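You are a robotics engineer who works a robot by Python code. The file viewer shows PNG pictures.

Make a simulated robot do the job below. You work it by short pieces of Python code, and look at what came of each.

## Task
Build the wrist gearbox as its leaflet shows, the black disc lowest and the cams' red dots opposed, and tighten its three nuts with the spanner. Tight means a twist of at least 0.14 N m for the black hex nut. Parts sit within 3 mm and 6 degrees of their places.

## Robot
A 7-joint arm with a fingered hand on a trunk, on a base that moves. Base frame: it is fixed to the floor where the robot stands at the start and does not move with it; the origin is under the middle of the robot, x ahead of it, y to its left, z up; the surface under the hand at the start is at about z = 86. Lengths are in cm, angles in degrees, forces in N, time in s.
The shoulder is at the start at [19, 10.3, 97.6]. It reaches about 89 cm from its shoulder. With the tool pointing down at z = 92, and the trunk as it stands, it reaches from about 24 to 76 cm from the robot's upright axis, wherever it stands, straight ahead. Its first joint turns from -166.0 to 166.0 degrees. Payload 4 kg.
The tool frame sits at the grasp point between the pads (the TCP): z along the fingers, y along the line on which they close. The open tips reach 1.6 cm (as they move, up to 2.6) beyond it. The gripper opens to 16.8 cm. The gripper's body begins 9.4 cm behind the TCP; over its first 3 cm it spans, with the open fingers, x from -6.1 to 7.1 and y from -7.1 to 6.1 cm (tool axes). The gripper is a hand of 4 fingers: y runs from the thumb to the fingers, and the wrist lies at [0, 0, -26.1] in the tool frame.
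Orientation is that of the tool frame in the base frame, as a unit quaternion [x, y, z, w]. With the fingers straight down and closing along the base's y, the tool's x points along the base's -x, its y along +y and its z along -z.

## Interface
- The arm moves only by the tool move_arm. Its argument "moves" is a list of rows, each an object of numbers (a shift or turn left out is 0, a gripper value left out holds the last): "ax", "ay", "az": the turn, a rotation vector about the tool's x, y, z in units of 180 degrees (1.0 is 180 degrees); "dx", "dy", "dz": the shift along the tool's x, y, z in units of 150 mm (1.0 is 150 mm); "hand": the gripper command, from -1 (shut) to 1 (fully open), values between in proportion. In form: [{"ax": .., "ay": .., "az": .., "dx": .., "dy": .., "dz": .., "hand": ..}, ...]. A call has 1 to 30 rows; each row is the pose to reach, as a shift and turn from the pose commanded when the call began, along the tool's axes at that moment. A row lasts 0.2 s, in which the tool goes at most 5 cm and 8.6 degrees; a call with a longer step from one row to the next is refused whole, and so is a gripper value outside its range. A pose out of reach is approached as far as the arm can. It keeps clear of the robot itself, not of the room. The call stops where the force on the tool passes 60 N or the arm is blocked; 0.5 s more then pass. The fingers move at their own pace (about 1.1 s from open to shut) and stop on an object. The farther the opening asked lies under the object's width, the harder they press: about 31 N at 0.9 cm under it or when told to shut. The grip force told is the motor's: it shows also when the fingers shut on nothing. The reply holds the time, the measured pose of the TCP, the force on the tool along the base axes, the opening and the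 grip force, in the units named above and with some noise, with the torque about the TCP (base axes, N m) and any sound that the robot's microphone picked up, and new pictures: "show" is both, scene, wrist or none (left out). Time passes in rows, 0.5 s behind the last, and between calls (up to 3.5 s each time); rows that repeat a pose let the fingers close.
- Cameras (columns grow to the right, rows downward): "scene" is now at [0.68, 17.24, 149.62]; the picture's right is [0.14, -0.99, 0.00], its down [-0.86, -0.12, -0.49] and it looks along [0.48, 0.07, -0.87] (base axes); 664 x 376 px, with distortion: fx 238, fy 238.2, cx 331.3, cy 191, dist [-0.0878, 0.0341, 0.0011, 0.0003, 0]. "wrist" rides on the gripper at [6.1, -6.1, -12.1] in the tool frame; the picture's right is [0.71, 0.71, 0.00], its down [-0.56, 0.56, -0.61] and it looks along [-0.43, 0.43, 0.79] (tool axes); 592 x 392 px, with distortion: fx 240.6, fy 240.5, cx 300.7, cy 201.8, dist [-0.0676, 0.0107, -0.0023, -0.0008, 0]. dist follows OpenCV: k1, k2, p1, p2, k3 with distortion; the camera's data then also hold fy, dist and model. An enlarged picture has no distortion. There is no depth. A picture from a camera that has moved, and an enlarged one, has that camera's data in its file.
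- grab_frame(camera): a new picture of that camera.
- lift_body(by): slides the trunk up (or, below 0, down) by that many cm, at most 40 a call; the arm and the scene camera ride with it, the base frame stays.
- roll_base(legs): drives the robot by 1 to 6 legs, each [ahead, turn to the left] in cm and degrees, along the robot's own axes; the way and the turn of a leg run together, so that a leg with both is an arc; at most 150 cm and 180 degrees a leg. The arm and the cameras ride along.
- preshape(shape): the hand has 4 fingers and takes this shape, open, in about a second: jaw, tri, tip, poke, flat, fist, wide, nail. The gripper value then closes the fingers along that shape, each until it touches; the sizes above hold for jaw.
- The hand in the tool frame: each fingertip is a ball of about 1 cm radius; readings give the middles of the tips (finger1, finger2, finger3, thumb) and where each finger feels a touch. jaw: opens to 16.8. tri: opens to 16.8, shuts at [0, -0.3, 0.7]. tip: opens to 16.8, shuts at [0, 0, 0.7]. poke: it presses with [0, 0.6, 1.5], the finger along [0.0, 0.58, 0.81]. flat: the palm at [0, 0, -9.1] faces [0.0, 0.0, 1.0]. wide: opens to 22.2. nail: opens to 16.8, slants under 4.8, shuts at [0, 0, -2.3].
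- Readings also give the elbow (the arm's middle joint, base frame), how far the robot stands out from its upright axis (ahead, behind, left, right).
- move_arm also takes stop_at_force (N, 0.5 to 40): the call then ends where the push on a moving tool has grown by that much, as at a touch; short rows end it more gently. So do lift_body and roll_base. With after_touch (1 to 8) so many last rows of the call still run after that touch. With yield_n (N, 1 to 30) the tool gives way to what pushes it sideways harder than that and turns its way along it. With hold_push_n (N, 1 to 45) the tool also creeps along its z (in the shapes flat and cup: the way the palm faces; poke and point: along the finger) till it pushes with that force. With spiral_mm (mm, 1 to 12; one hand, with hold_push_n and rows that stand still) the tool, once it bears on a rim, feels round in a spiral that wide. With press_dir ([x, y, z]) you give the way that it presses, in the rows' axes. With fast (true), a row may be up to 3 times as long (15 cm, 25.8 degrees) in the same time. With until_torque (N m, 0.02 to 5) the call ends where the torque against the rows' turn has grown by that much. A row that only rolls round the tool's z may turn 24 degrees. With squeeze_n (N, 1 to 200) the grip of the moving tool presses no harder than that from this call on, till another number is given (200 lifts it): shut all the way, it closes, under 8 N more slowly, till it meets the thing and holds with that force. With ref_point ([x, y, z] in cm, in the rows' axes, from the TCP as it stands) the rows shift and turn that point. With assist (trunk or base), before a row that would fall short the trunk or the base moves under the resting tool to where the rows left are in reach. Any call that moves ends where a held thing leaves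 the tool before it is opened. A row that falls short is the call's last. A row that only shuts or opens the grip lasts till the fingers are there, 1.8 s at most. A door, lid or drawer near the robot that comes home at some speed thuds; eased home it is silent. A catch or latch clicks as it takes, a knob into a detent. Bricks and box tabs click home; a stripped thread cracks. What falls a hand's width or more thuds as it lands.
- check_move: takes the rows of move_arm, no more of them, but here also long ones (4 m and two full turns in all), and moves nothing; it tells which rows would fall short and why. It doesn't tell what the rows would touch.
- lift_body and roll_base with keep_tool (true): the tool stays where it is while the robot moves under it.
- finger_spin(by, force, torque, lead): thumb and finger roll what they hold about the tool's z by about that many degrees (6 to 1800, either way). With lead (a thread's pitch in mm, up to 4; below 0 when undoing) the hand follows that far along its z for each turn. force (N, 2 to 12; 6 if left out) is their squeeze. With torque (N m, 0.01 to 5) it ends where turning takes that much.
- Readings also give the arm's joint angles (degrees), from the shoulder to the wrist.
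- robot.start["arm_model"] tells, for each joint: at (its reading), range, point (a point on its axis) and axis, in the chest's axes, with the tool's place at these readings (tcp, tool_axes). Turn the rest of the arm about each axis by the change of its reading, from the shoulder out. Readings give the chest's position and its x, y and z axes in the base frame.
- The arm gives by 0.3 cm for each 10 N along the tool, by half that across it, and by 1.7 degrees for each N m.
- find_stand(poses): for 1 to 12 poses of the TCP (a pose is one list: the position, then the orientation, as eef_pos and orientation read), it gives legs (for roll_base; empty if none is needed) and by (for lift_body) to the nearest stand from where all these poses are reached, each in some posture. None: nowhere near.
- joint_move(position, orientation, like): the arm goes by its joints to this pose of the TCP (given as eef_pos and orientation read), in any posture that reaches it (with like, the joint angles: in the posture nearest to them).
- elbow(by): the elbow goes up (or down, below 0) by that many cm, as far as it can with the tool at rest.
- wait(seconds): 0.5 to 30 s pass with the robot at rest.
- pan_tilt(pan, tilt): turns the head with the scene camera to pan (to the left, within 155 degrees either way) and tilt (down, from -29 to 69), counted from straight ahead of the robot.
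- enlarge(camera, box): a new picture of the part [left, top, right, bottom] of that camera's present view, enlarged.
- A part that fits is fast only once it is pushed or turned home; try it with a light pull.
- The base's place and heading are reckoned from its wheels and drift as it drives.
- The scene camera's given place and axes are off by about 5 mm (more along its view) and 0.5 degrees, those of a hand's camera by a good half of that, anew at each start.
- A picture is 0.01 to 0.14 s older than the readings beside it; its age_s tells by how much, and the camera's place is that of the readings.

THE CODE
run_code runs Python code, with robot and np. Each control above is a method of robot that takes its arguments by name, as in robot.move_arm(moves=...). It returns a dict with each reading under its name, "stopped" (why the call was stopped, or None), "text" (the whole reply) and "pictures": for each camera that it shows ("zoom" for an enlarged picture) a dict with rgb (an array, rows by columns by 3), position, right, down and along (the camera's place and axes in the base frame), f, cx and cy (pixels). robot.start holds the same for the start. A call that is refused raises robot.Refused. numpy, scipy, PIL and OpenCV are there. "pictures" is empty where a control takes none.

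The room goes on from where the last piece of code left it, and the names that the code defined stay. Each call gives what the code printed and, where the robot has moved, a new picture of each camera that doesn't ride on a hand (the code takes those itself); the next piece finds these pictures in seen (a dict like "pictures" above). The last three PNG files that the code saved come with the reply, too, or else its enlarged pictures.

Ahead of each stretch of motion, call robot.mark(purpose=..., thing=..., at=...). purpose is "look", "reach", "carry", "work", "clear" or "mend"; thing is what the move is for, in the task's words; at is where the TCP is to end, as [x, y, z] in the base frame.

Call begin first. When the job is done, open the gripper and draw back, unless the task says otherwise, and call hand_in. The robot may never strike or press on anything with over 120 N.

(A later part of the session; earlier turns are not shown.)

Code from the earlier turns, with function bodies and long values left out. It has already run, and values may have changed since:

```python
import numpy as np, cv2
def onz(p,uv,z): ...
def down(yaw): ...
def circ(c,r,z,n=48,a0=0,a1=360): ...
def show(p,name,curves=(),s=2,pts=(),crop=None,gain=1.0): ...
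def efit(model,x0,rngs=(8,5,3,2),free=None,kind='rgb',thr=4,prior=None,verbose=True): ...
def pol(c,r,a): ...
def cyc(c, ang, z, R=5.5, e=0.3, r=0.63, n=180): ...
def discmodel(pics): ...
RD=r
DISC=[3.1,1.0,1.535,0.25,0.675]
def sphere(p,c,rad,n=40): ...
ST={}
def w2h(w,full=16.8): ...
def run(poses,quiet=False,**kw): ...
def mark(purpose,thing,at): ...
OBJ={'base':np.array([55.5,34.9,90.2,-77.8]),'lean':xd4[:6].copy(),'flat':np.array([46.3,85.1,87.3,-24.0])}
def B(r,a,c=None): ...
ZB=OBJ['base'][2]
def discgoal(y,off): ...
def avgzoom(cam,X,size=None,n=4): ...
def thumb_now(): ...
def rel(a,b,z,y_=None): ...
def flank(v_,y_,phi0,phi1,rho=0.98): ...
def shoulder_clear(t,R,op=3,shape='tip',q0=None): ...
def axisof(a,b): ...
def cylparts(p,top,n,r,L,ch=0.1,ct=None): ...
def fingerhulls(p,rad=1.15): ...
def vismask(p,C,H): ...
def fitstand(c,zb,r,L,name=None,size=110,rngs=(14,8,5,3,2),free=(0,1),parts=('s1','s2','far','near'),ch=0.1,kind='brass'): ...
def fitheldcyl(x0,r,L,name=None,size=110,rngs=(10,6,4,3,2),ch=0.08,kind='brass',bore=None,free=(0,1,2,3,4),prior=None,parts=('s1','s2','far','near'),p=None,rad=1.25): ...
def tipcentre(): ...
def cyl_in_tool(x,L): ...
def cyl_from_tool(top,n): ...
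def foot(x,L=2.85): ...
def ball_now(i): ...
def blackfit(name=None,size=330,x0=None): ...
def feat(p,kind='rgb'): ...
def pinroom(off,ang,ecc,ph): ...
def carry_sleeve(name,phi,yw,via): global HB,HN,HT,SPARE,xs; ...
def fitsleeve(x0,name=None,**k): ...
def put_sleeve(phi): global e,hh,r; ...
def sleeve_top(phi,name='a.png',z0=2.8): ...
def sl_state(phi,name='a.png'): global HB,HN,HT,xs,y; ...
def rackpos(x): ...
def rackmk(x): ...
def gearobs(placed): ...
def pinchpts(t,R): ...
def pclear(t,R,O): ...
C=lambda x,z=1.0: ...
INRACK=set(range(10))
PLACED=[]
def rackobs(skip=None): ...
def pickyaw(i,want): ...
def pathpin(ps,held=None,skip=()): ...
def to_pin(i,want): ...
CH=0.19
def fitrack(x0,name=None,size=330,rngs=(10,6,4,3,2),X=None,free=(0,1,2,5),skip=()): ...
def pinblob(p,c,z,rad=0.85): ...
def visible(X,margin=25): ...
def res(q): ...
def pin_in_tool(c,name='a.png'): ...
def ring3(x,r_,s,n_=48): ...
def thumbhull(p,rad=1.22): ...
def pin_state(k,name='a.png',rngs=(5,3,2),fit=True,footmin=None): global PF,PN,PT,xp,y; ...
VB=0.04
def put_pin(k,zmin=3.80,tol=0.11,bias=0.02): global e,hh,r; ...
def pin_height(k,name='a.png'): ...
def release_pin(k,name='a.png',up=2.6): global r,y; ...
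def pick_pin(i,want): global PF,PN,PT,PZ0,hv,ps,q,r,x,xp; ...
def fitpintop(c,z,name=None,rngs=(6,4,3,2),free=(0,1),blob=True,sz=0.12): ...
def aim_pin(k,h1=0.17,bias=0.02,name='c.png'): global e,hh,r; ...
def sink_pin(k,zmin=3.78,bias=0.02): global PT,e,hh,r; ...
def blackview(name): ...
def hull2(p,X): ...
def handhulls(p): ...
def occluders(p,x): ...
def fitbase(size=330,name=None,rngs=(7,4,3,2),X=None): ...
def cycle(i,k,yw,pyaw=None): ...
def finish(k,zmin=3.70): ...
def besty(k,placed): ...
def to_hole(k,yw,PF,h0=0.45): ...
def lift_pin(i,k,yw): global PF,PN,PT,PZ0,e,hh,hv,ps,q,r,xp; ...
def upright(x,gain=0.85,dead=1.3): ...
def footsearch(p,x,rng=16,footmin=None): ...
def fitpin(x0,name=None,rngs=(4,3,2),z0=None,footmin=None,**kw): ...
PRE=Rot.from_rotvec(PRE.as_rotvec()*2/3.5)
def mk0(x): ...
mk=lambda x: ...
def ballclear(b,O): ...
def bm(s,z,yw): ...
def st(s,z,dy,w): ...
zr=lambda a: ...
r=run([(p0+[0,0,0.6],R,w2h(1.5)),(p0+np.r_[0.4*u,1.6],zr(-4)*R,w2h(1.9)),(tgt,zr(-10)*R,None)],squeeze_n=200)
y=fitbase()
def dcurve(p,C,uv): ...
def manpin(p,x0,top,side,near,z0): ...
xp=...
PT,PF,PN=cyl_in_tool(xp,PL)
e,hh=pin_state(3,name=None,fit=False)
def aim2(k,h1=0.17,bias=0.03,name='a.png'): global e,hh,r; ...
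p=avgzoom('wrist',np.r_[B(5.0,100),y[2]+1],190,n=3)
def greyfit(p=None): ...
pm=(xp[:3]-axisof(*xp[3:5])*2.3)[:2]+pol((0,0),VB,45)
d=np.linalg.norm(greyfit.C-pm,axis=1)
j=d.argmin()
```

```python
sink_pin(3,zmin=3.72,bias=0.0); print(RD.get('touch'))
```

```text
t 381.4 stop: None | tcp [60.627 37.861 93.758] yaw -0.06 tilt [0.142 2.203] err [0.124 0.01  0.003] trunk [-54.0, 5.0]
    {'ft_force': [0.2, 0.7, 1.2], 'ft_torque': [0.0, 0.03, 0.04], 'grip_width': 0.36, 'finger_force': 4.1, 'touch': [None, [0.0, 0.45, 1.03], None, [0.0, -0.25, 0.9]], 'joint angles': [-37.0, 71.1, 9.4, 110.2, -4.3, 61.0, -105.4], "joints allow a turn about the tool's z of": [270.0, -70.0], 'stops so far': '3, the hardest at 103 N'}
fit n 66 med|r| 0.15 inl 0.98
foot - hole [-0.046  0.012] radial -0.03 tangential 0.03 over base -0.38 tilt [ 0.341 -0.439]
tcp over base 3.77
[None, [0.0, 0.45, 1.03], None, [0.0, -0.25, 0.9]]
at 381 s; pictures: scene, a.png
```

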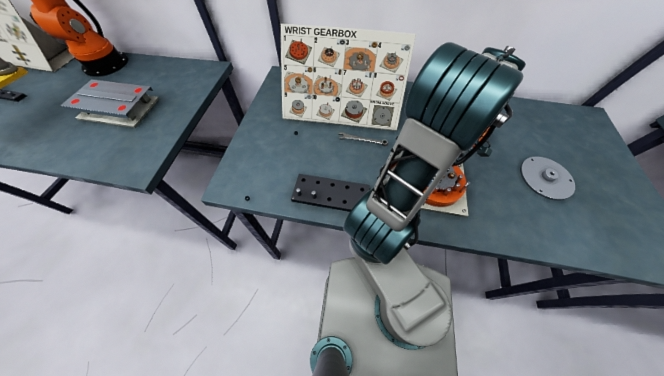

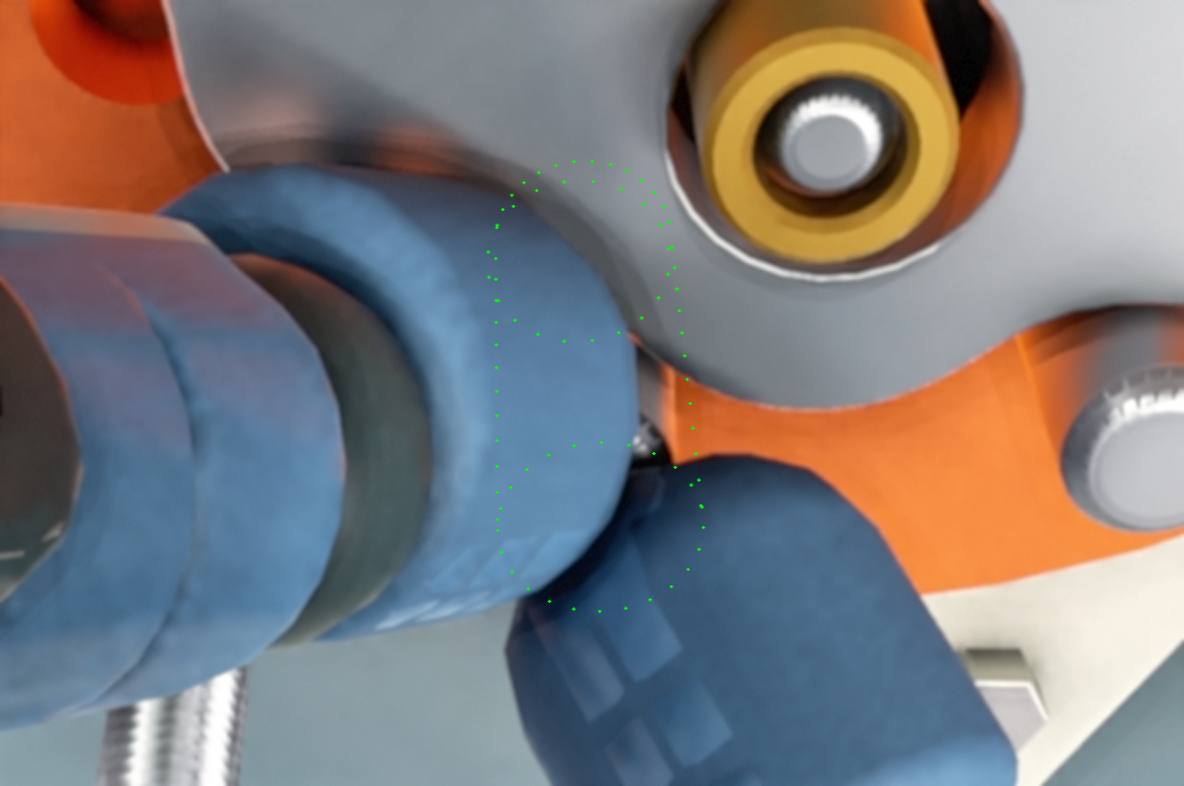

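```python
z=release_pin(3,'a.png')
```

```text
t 383.3 stop: None | tcp [60.527 37.782 96.277] yaw -0.12 tilt [0.023 2.132] err [ 0.025 -0.07  -0.078] trunk [-54.0, 5.0]
    {'ft_force': [-0.1, 0.5, 0.2], 'ft_torque': [0.02, -0.05, -0.01], 'grip_width': 1.89, 'finger_force': 0.0, 'joint angles': [-36.0, 70.4, 6.9, 108.0, -5.0, 65.7, -104.8], "joints allow a turn about the tool's z of": [270.0, -70.0], 'stops so far': '3, the hardest at 103 N'}
fit n 104 med|r| 0.14 inl 0.96
pin 3 top over base 2.94 score 16 off [ 0.015 -0.012]
at 383 s; pictures: scene, a.png
```

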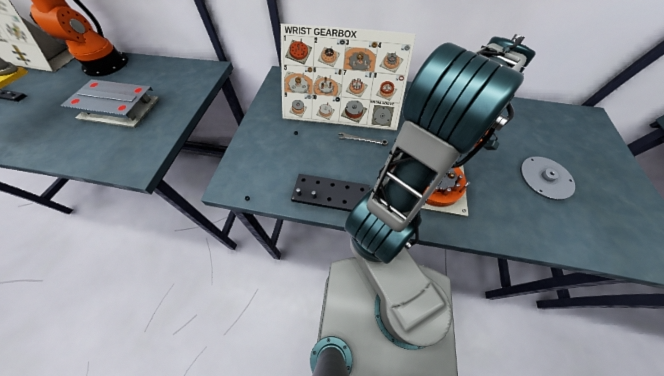

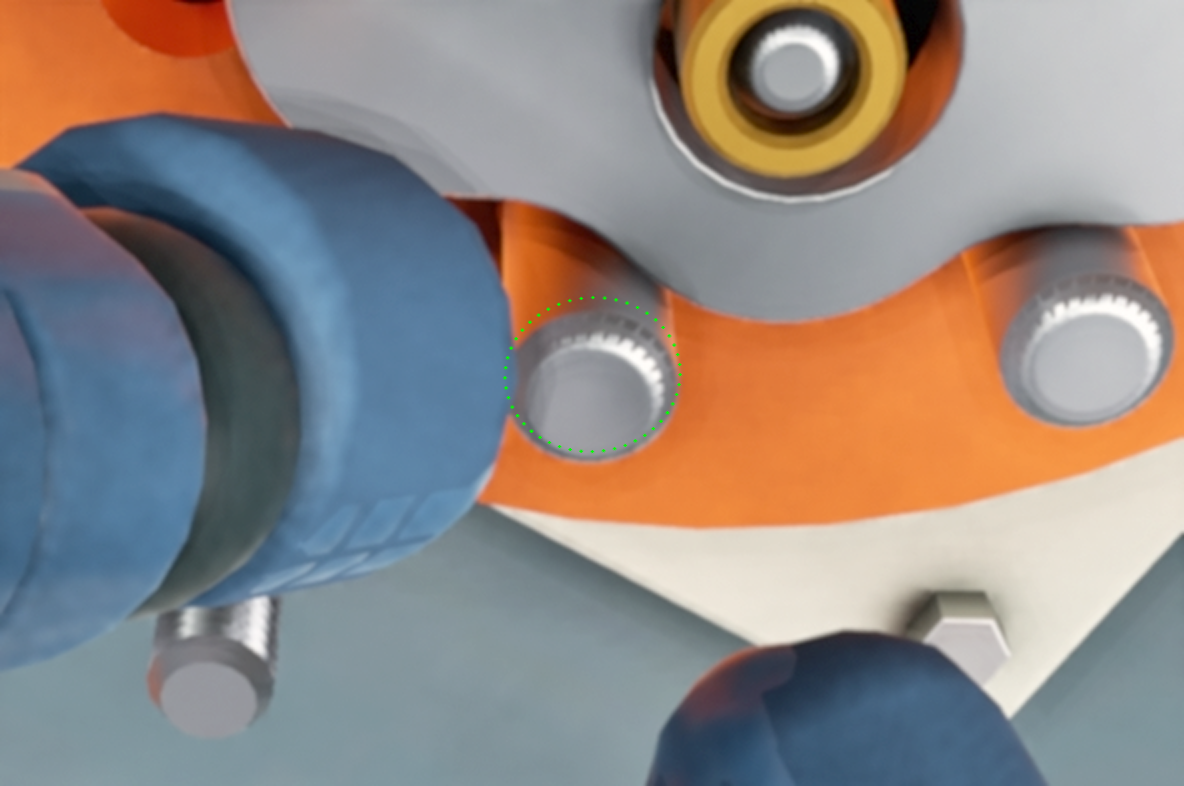

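```python
pin_height(4,None); pin_height(5,None); PLACED.append(3)
print([ (i,pickyaw(i,10)) for i in INRACK])
ok=pick_pin(0,10); print(ok)
if ok: lift_pin(0,1,10)
```

```text
pin 4 top over base 2.54 score 16 off [ 0.014 -0.023]
pin 5 top over base 2.90 score 26 off [-0.011 -0.007]
[(0, (-20, 1.11, 22.3)), (1, (-20, 1.11, 19.1))]
pick yaw -20 1.11 22.3
13 rows; fingers (1.1, 'p0', 12) shoulder 15.4 foot None
every row is in reach
hover: pin [35.658 72.023] [35.617 72.005 90.419] (84, 0.5) err [0.161 0.156 0.076]
pin top [35.699 72.091 90.446] (102, 0.3) in tool [-0.109  0.079  0.266] tips [[-0.01, 2.07, 0.55], [0.05, -2.11, 0.72]]
True
held 0.75 [None, [0.01, 0.7, 0.66], None, [0.0, -0.33, 0.72]]
carry height 100.2 foot 1.36 fingers 3.50
20 rows; fingers (1.55, 'p1', 0) shoulder 13.2 foot (1.48, 'shaft', 13)
t 393.2 stop: None | tcp [60.18  31.215 94.564] yaw 9.85 tilt [-0.223  1.924] err [ 0.08  -0.042  0.048] trunk [-54.0, 5.0]
    {'ft_force': [-0.1, -0.2, 0.3], 'ft_torque': [0.0, 0.0, 0.0], 'grip_width': 0.73, 'finger_force': 4.0, 'touch': [None, [0.03, 0.65, 0.62], None, [0.05, -0.42, 0.74]], 'joint angles': [-28.5, 71.3, 8.5, 109.6, -3.4, 63.0, -124.8], "joints allow a turn about the tool's z of": [290.0, -50.0], 'stops so far': '3, the hardest at 103 N'}
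fit n 58 med|r| 0.17 inl 0.84
pin [(26, 0.77), (16, 1.62), (24, 0.36), (18, 0.16)] top [-0.111  0.244  0.192] foot [-0.073  0.099  3.989] tips y 0.16
foot - hole [ 0.301 -0.238] radial 0.38 tangential 0.02 over base 0.58 tilt [0.417 0.325]
at 393 s; pictures: scene, b.png, a.png
```

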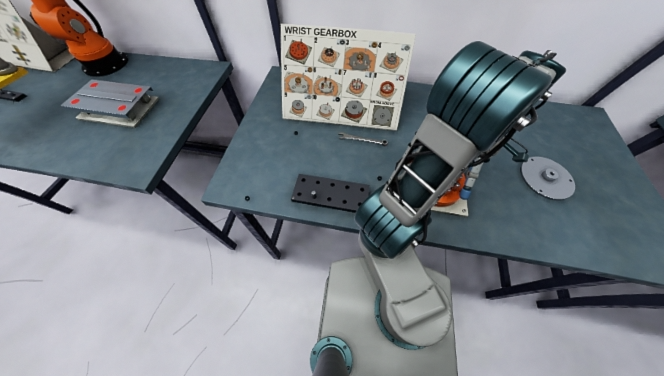

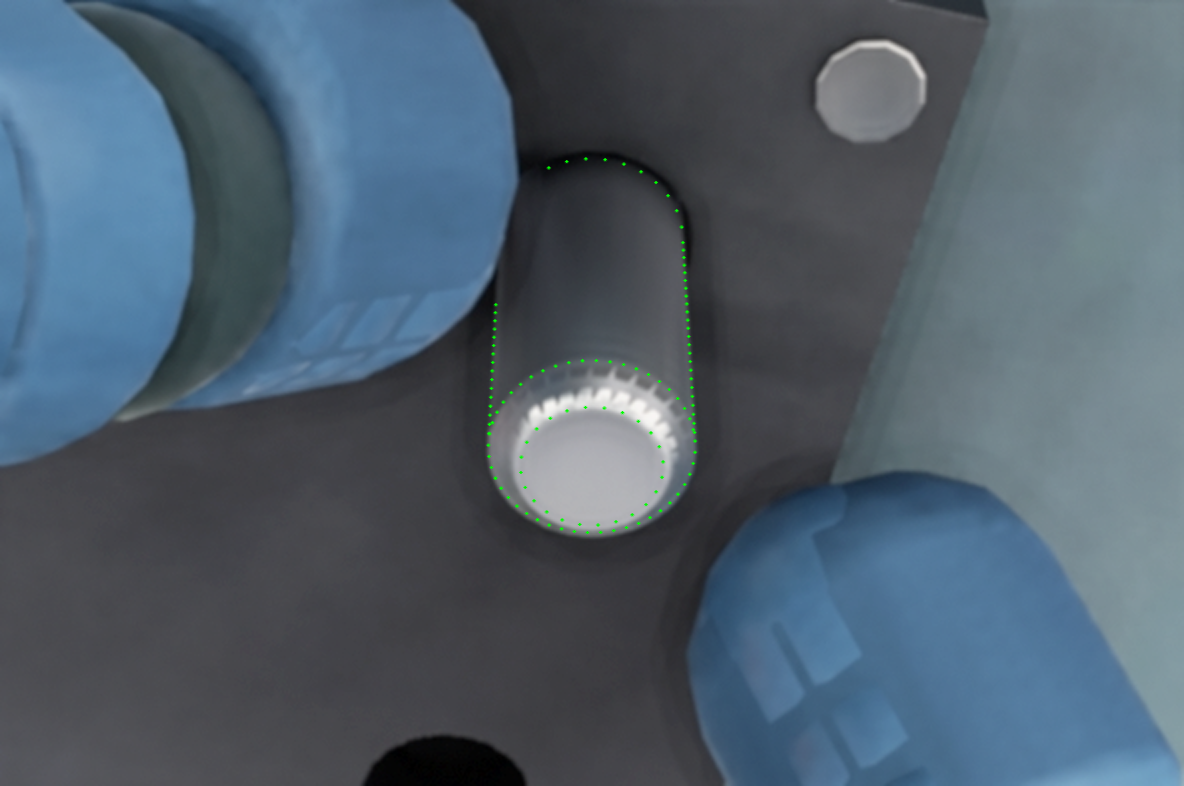

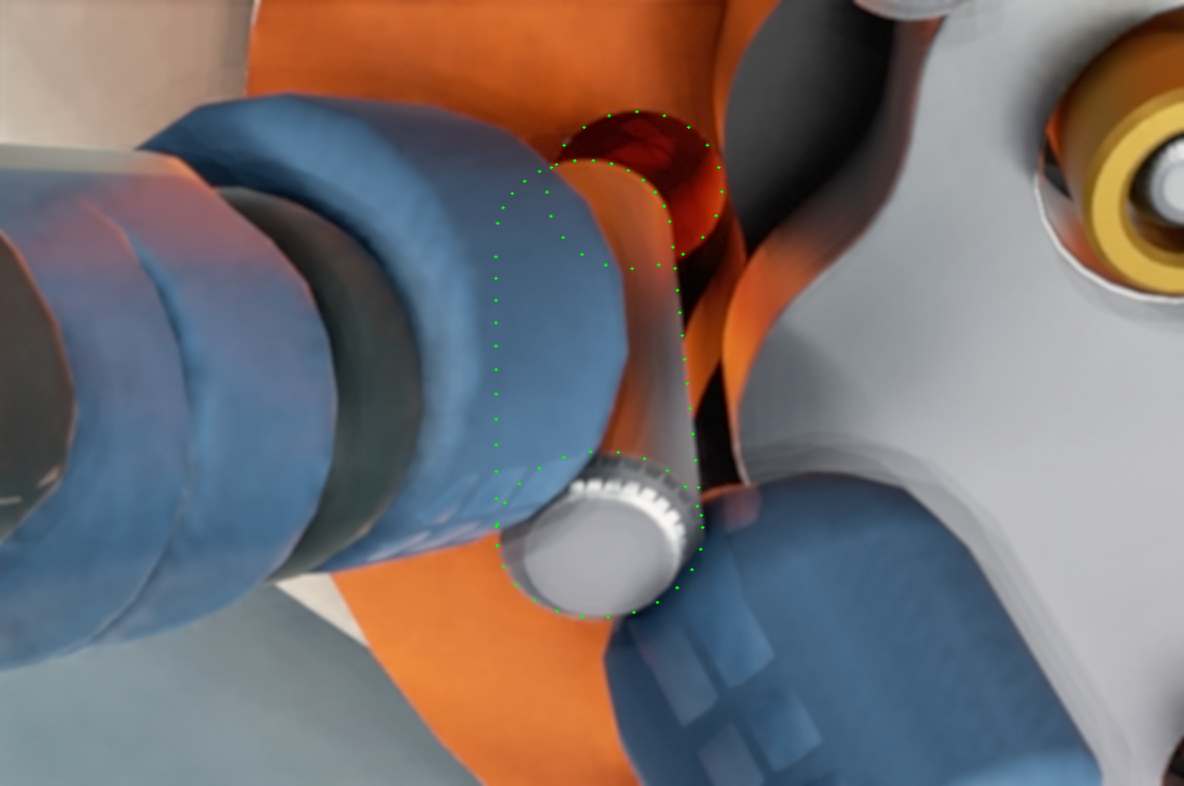

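```python
d=aim_pin(1,name='a.png'); print(d)
```

```text
fit n 47 med|r| 0.12 inl 0.94
pin [(27, 0.85), (16, 1.33), (23, 0.54), (19, 0.11)] top [-0.115  0.233  0.205] foot [-0.073  0.118  4.003] tips y 0.16
foot - hole [ 0.046 -0.021] radial 0.05 tangential 0.02 over base 0.14 tilt [ 0.634 -0.002]
0.03218829037414707
at 394 s; pictures: scene, a.png
```

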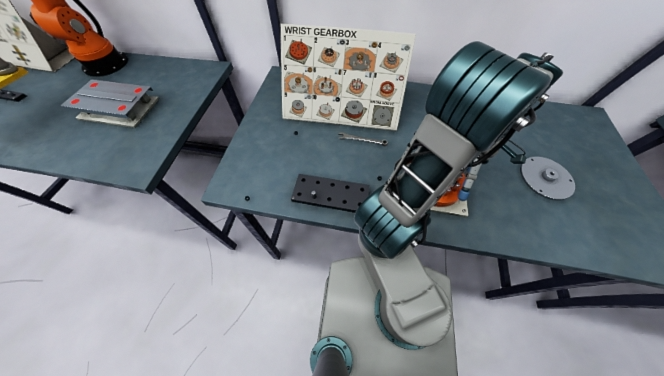

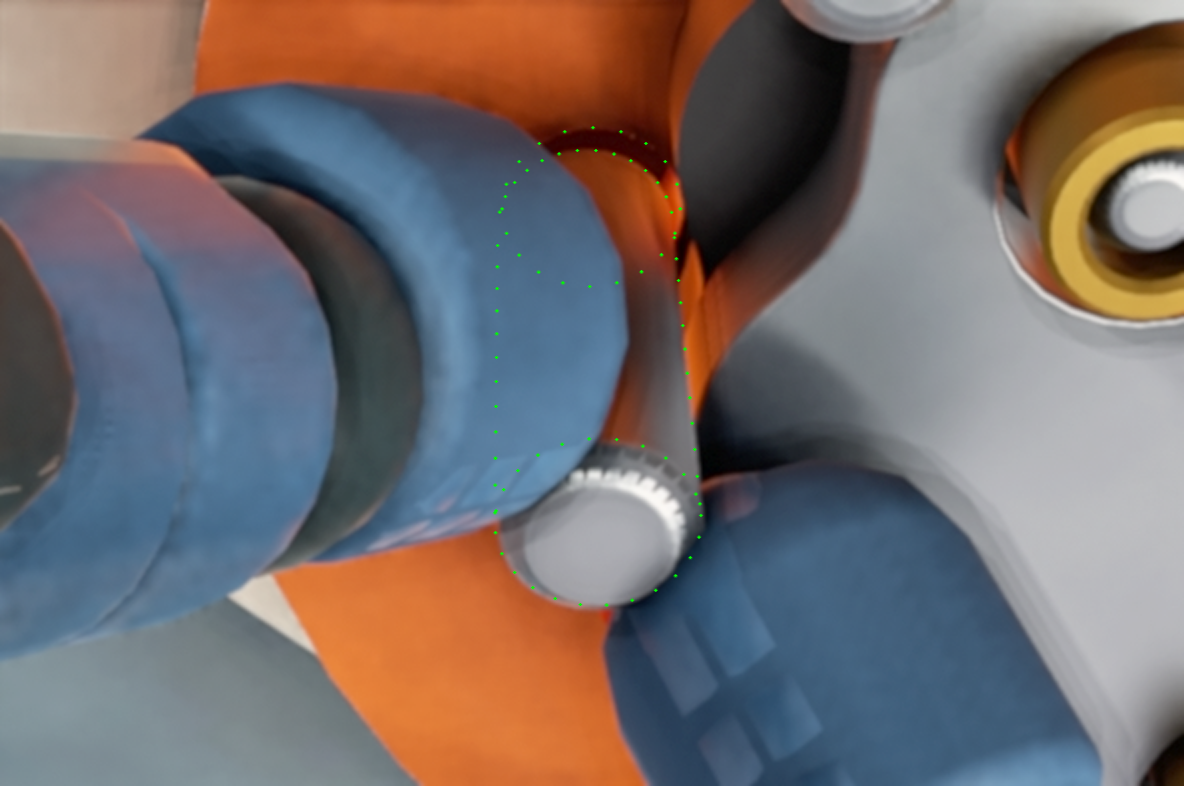

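```python
sink_pin(1,zmin=3.55); print(RD.get('touch'))
```

```text
t 395.1 stop: None | tcp [59.811 31.548 93.758] yaw 10.03 tilt [-0.165  2.061] err [0.025 0.06  0.24 ] trunk [-54.0, 5.0]
    {'ft_force': [-0.5, 0.3, 4.2], 'ft_torque': [0.07, 0.04, -0.01], 'grip_width': 0.74, 'finger_force': 4.7, 'touch': [None, [0.04, 1.12, 1.2], None, [-0.04, -0.4, 0.69]], 'joint angles': [-29.0, 71.6, 8.8, 111.2, -3.2, 61.0, -124.8], "joints allow a turn about the tool's z of": [290.0, -50.0], 'stops so far': '3, the hardest at 103 N'}
fit n 44 med|r| 0.13 inl 0.91
foot - hole [0.048 0.101] radial -0.03 tangential 0.11 over base -0.37 tilt [ 0.494 -0.241]
tcp over base 3.62
[None, [0.04, 1.12, 1.2], None, [-0.04, -0.4, 0.69]]
at 395 s; pictures: scene, a.png
```

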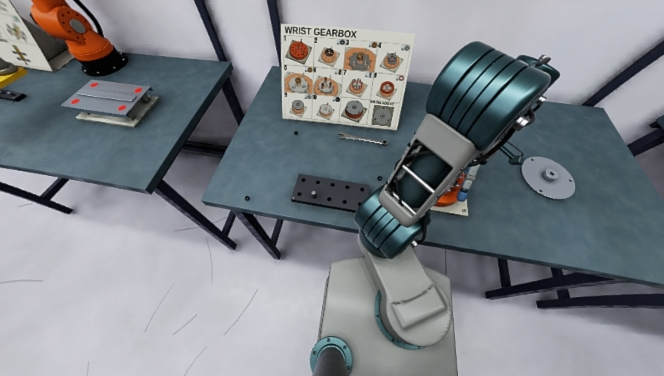

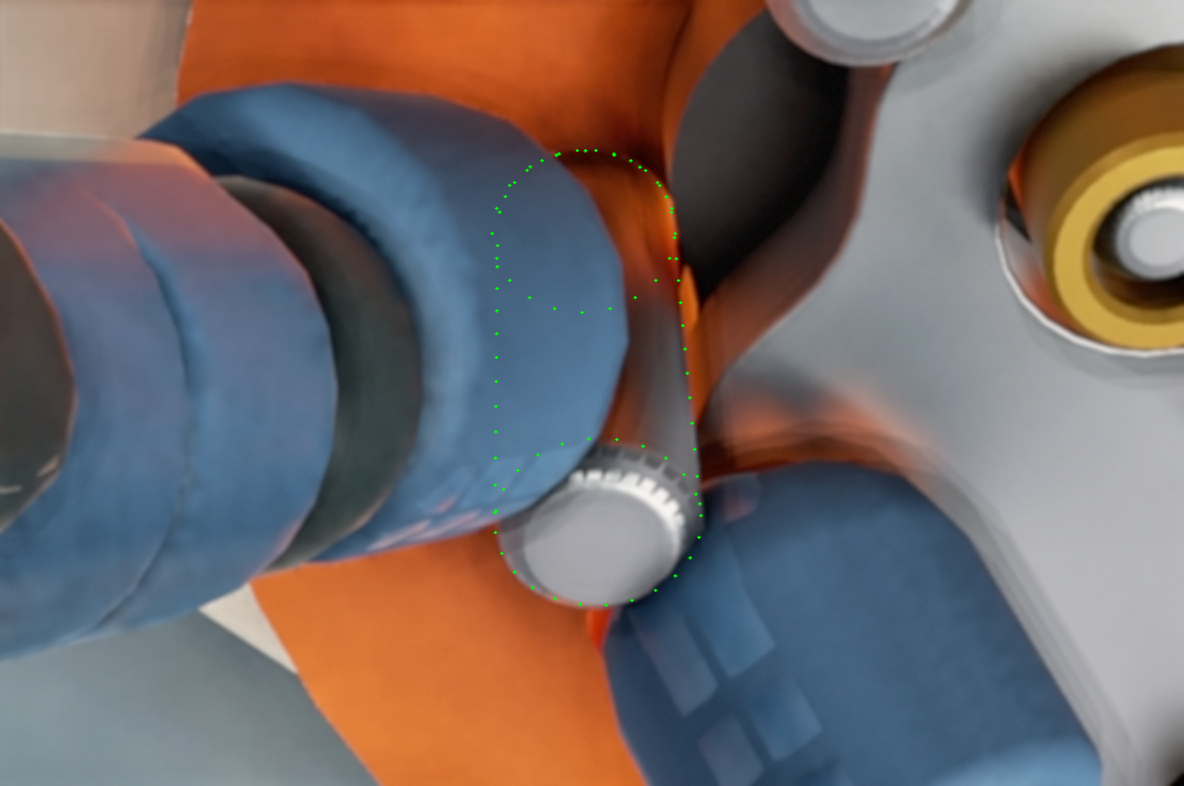

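```python
p0=ST['CP'].copy(); R=ST['CR']; mark('clear','steel pin',p0+[0,0,2.8])
r=run([(p0+[0,0,0.25],R,None),(p0+[0,0,0.25],R,w2h(1.9)),(p0+[0,0,0.4],R,None),(p0+[0,0,1.3],R,None),(p0+[0,0,2.8],R,None)],squeeze_n=200) if False else run([(p0+[0,0,0.25],R,w2h(1.9)),(p0+[0,0,0.3],R,None),(p0+[0,0,0.45],R,None),(p0+[0,0,1.3],R,None),(p0+[0,0,2.8],R,None)],squeeze_n=200)
y=fitbase(); OBJ['base']=y.copy(); z=pin_height(1,'a.png')
```

```text
t 396.6 stop: None | tcp [59.929 31.582 96.405] yaw 9.96 tilt [-0.208  1.765] err [0.144 0.094 0.087] trunk [-54.0, 5.0]
    {'ft_force': [0.9, -0.1, 0.0], 'ft_torque': [0.01, 0.02, -0.01], 'grip_width': 1.84, 'finger_force': 0.0, 'joint angles': [-28.1, 70.7, 6.3, 108.6, -3.7, 66.1, -124.2], "joints allow a turn about the tool's z of": [290.0, -50.0], 'stops so far': '3, the hardest at 103 N'}
fit n 102 med|r| 0.16 inl 0.86
pin 1 top over base 2.90 score 20 off [0.013 0.006]
at 397 s; pictures: scene, a.png
```

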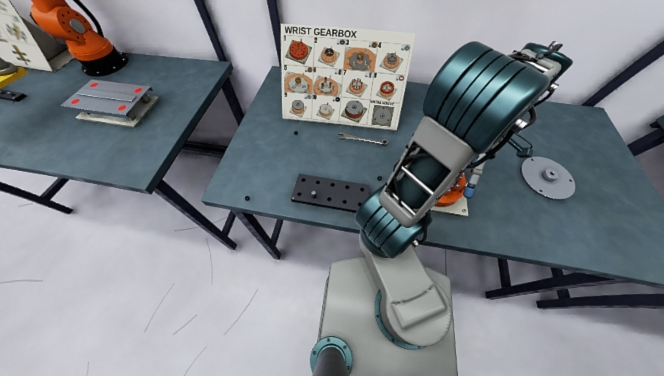

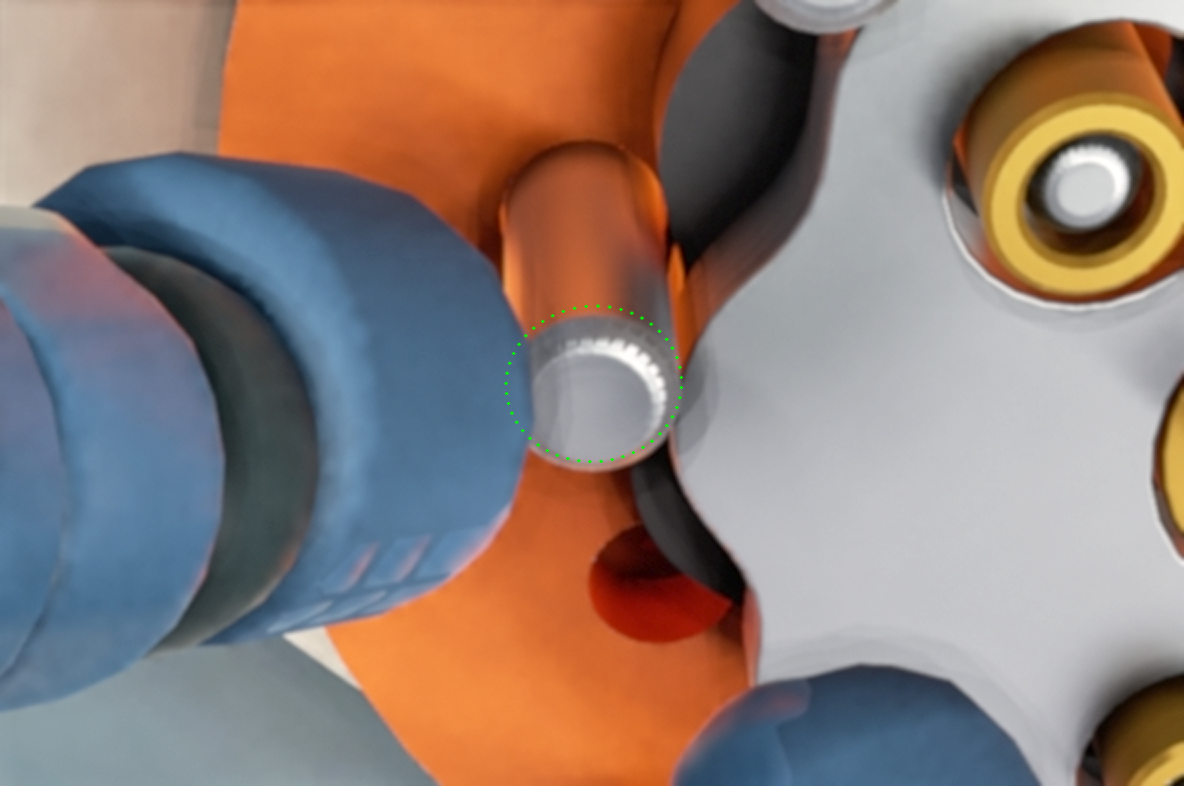

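```python
PLACED.append(1); print(pickyaw(1,-107),pickyaw(1,-50))
O=gearobs(PLACED)
for yw in (-119,-113,-107,-101,-95,16,22,28):
    R=down(yw)*PRE; t=np.r_[B(5.5,72),ZB-0.3]-R.apply([0.03,0.1,4.05]); print(yw,pclear(t,R,O),shoulder_clear(t,R,2)[0])
```

```text
(-106, 16.69, 20.1) (-50, 8.67, 22.1)
-119 (0.22, 'sl120') 30.3
-113 (0.34, 'sl120') 30.1
-107 (0.4, 'shaft') 29.4
-101 (0.25, 'shaft') 28.6
-95 (0.22, 'shaft') 27.9
16 (-0.23, 'pin8') 25.3
22 (0.17, 'pin3') 26.3
28 (0.12, 'pin9') 27.4
at 397 s; pictures: none, as the robot has not moved
```

```python
ok=pick_pin(1,-109); print(ok)
if ok: lift_pin(1,2,-109)
```

```text
pick yaw -108 16.72 19.8
19 rows; fingers (1.1, 'p1', 18) shoulder 15.0 foot None
every row is in reach
hover: pin [36.797 67.532] [36.809 67.516 90.313] (74, 0.3) err [ 0.075  0.137 -0.066]
pin top [36.93  67.33  89.889] (63, 0.8) in tool [-0.209  0.005  0.787] tips [[0.01, 2.06, 0.56], [0.0, -2.13, 0.58]]
False
at 402 s; pictures: scene, b.png
```

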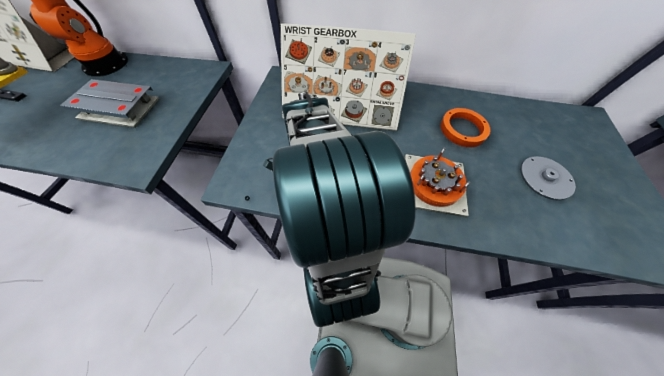

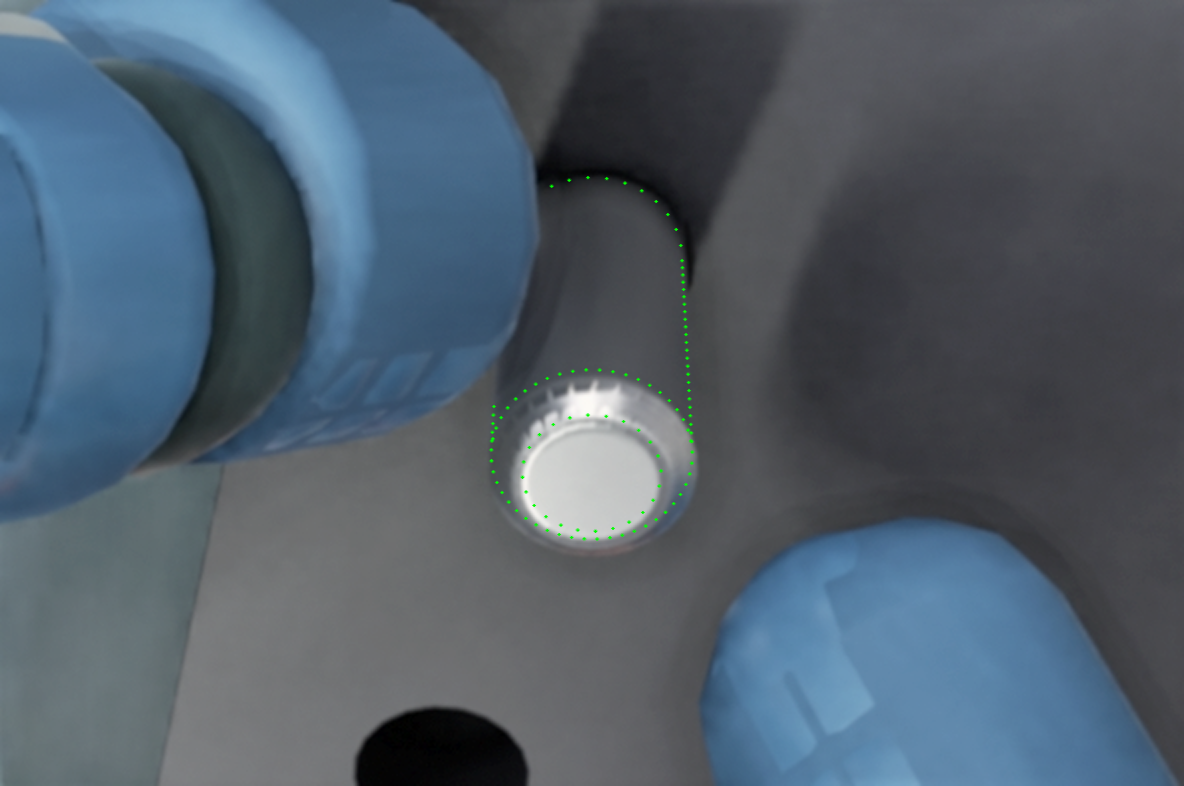

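```python
p=fitpintop.p; c=onz(p,[(592.5/2-0.5),(484.5/2-0.5)],90.35)[0]; print(c)
x=fitpintop(c[:2],90.35,'b.png',rngs=(2,1.5),free=(0,1,2),blob=False); t,R=ST['M']; q=R.inv().apply(x[:3]-t); print(x,fitpintop.q,q,tipcentre())
```

```text
[36.829 67.54  90.35 ]
[36.884 67.424 90.14 ] (83, 0.64) [-0.134 -0.068  0.535] [ 0.005 -0.035  0.57 ]
at 402 s; pictures: b.png
```

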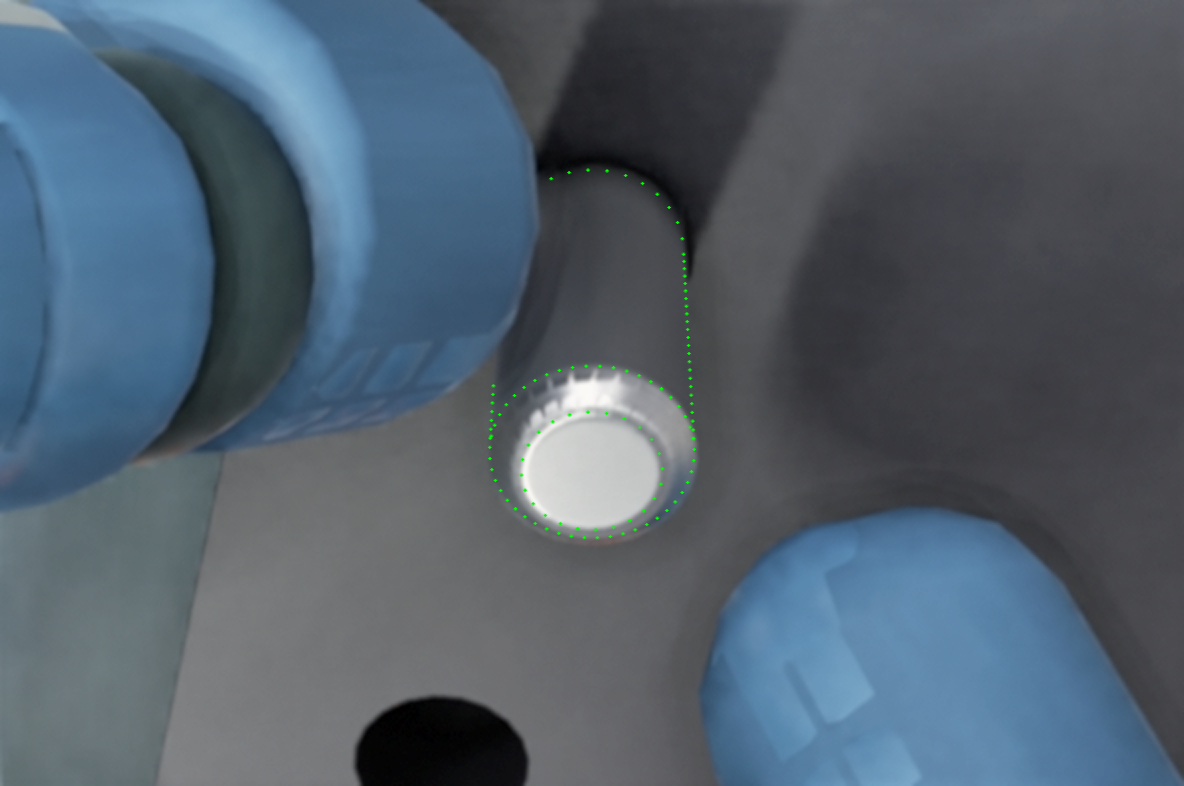

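```python
q=(R.inv().apply(c-t)+q)/2; print(q)
lift_pin(1,2,-109)
```

```text
[-0.088 -0.111  0.431]
held 1.13 [None, [0.02, 0.71, 0.59], None, [0.01, -0.51, 0.74]]
carry height 98.6 foot 1.01 fingers 1.96
17 rows; fingers (0.99, 'sl120', 16) shoulder 19.1 foot (1.03, 'pin4', 11)
t 407.6 stop: None | tcp [61.515 35.035 94.371] yaw -108.82 tilt [ 1.819 -0.543] err [ 0.082 -0.007 -0.129] trunk [-54.0, 5.0]
    {'ft_force': [0.3, 0.0, 0.2], 'ft_torque': [0.0, 0.02, -0.02], 'grip_width': 1.02, 'finger_force': 3.7, 'touch': [None, [-0.02, 0.69, 0.61], None, [0.01, -0.54, 0.72]], 'joint angles': [-41.4, 77.6, 12.7, 104.4, -0.4, 61.1, -2.1], "joints allow a turn about the tool's z of": [170.0, -170.0], 'stops so far': '3, the hardest at 103 N'}
fit n 69 med|r| 0.11 inl 0.97
pin [(32, 0.55), (18, 1.08), (24, 0.35), (19, 0.08)] top [-0.008  0.28   0.08 ] foot [0.027 0.131 3.877] tips y 0.14
foot - hole [0.5   0.274] radial 0.47 tangential 0.32 over base 0.63 tilt [ 0.131 -0.683]
at 408 s; pictures: scene, a.png
```

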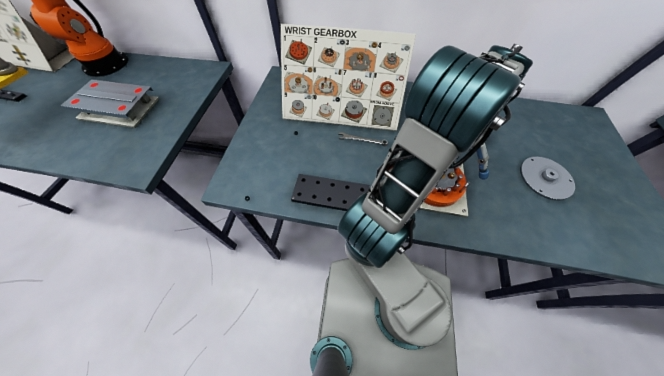

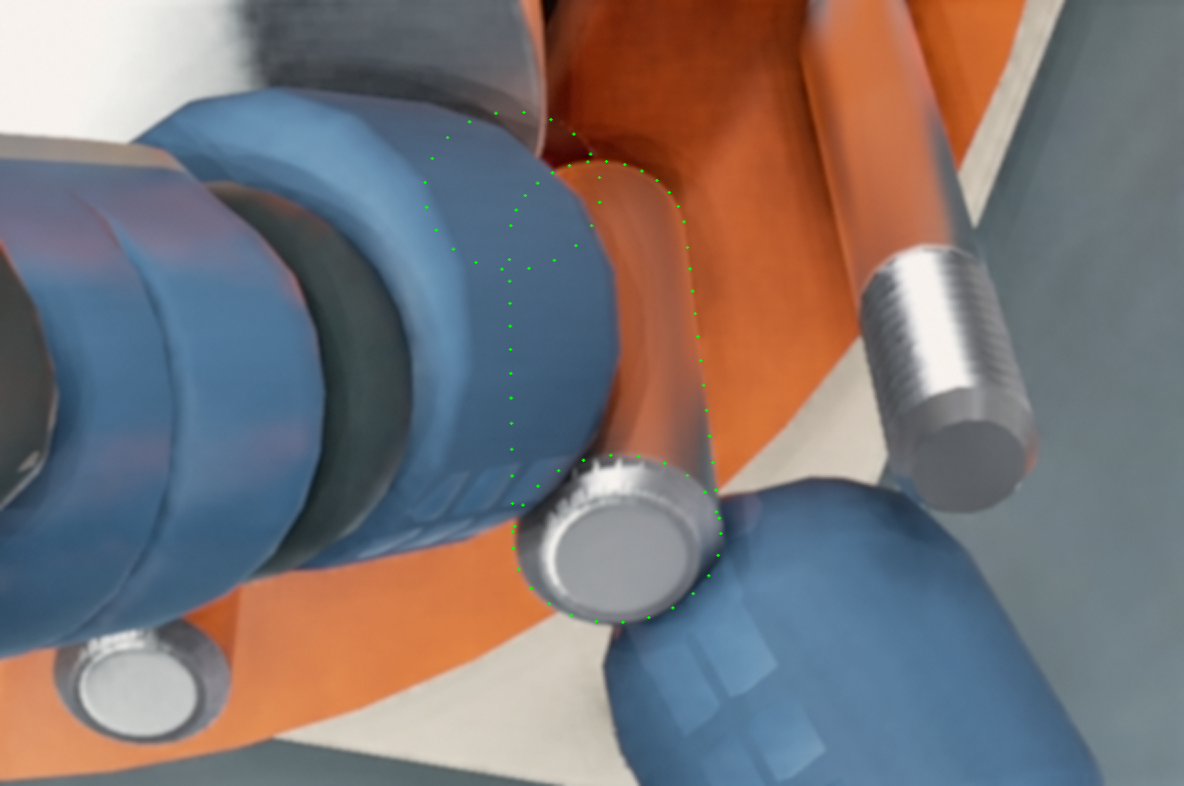

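```python
PZ0=0.1
d=aim_pin(2,name='a.png'); print(d)
```

```text
fit n 66 med|r| 0.12 inl 0.94
pin [(32, 0.84), (21, 0.81), (24, 0.6), (16, 0.95)] top [-0.014  0.271  0.082] foot [0.03  0.144 3.88 ] tips y 0.14
foot - hole [0.008 0.009] radial 0.01 tangential 0.01 over base 0.17 tilt [-0.318 -0.691]
0.015931041214456102
at 409 s; pictures: scene, a.png
```

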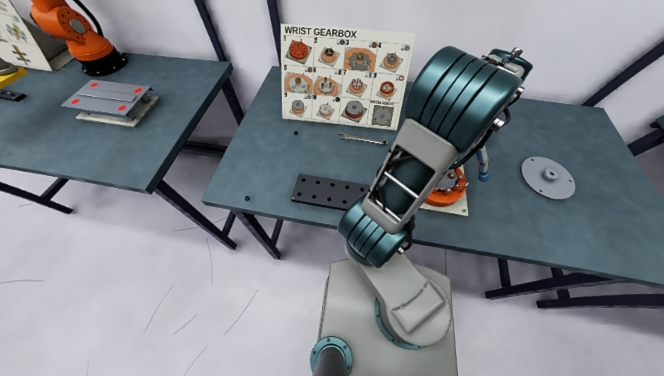

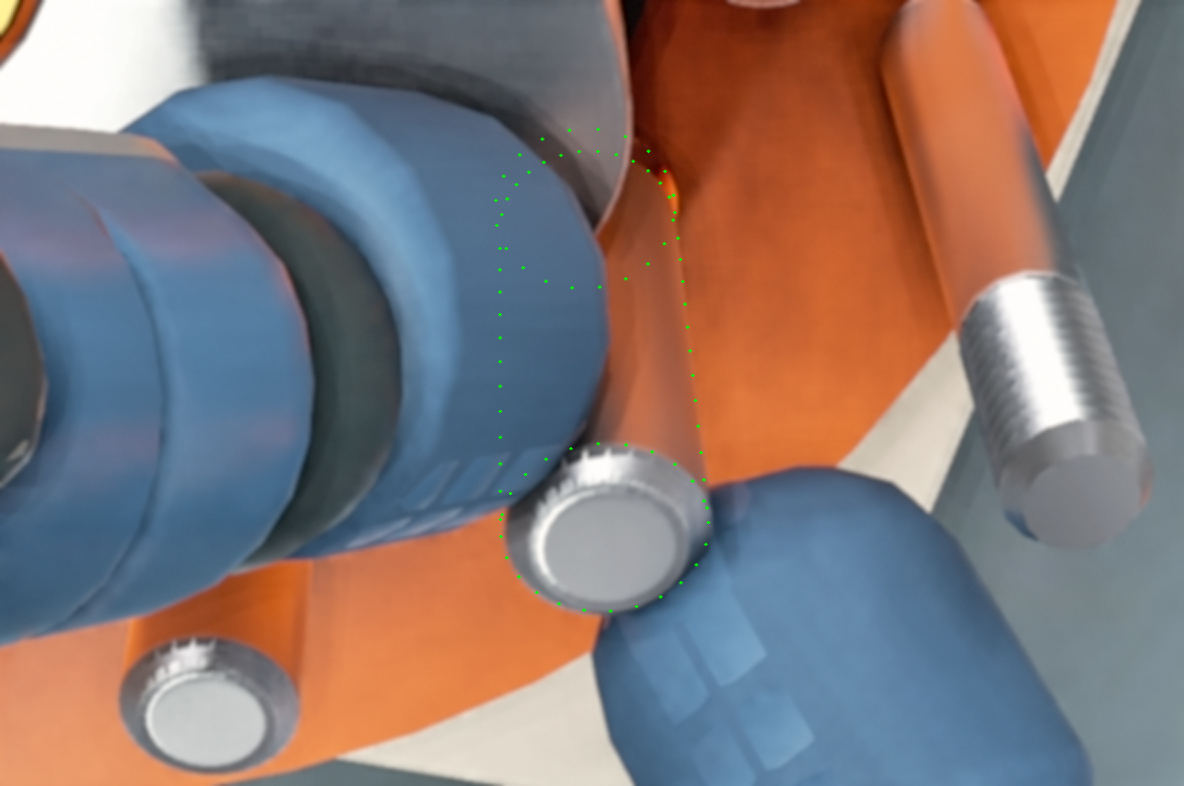

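```python
sink_pin(2,zmin=3.62,bias=0.0); print(RD.get('touch'))
```

```text
t 409.3 stop: None | tcp [61.038 34.836 93.668] yaw -108.94 tilt [ 1.957 -0.597] err [0.092 0.078 0.047] trunk [-54.0, 5.0]
    {'ft_force': [-0.6, 0.4, 2.5], 'ft_torque': [0.01, 0.05, -0.02], 'grip_width': 1.02, 'finger_force': 3.9, 'touch': [None, [0.01, 0.61, 0.58], None, [-0.03, -0.75, 1.12]], 'joint angles': [-41.6, 78.6, 12.5, 106.2, -0.4, 59.2, -2.8], "joints allow a turn about the tool's z of": [170.0, -170.0], 'stops so far': '3, the hardest at 103 N'}
fit n 67 med|r| 0.13 inl 0.90
foot - hole [-0.013 -0.025] radial -0.01 tangential -0.03 over base -0.15 tilt [-0.365 -0.651]
tcp over base 3.73
[None, [0.01, 0.61, 0.58], None, [-0.03, -0.75, 1.12]]
at 409 s; pictures: scene, a.png
```

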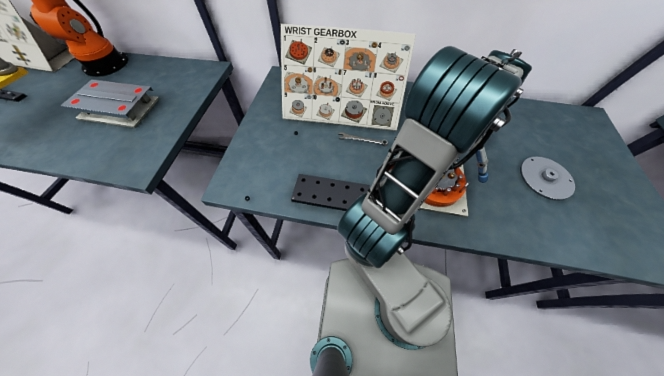

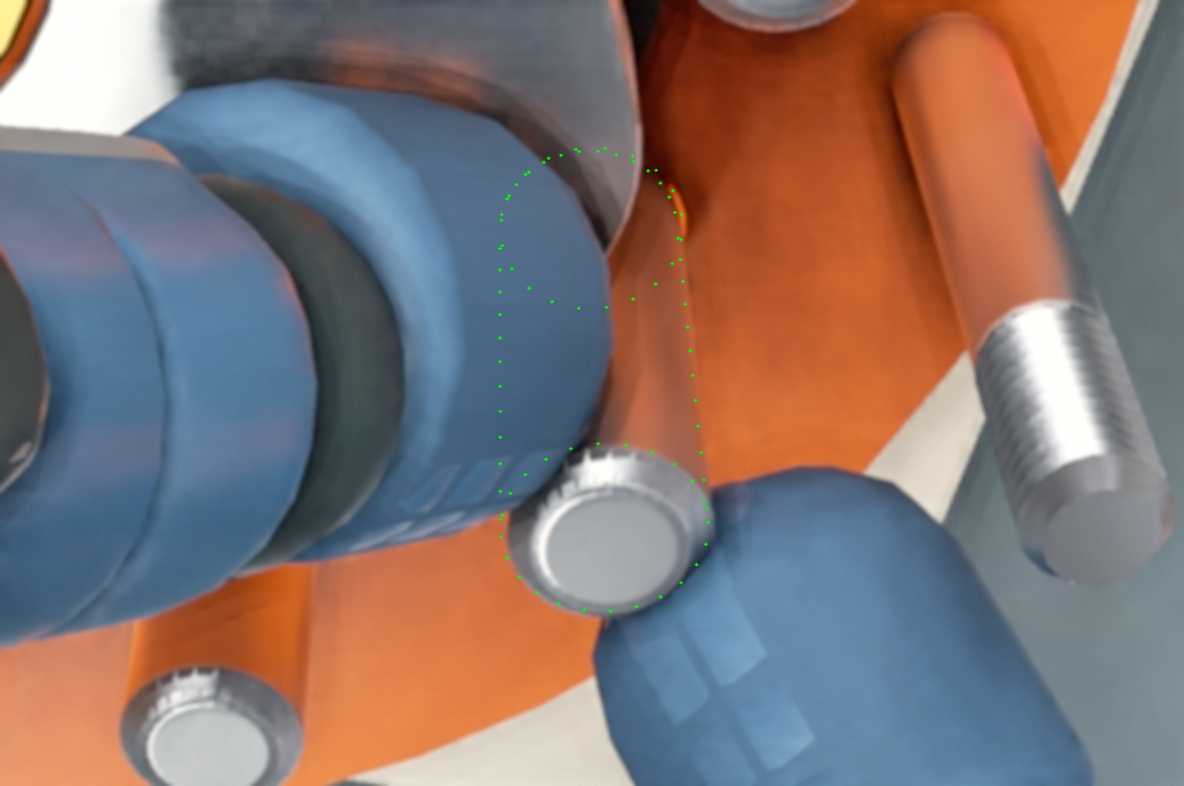

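```python
p0=ST['CP'].copy(); R=ST['CR']; mark('clear','steel pin',p0+[0,0,2.7])
r=run([(p0+[0,0,0.05],R,w2h(1.45)),(p0+[0,0,0.1],R,None)],squeeze_n=200); print(RD.get('touch'))
z=pin_height(2,'a.png')
```

```text
t 410.6 stop: None | tcp [61.085 34.858 93.709] yaw -108.85 tilt [ 1.886 -0.564] err [ 0.139  0.101 -0.012] trunk [-54.0, 5.0]
    {'ft_force': [0.7, -0.4, 1.5], 'ft_torque': [-0.05, 0.0, 0.02], 'grip_width': 1.19, 'finger_force': 0.0, 'touch': [None, None, None, [-0.03, -1.44, 1.61]], 'joint angles': [-41.7, 78.5, 12.5, 106.2, -0.4, 59.4, -2.7], "joints allow a turn about the tool's z of": [170.0, -170.0], 'stops so far': '3, the hardest at 103 N'}
[None, None, None, [-0.03, -1.44, 1.61]]
pin 2 top over base 3.30 score 11 off [-0.033 -0.013]
at 411 s; pictures: scene, a.png
```

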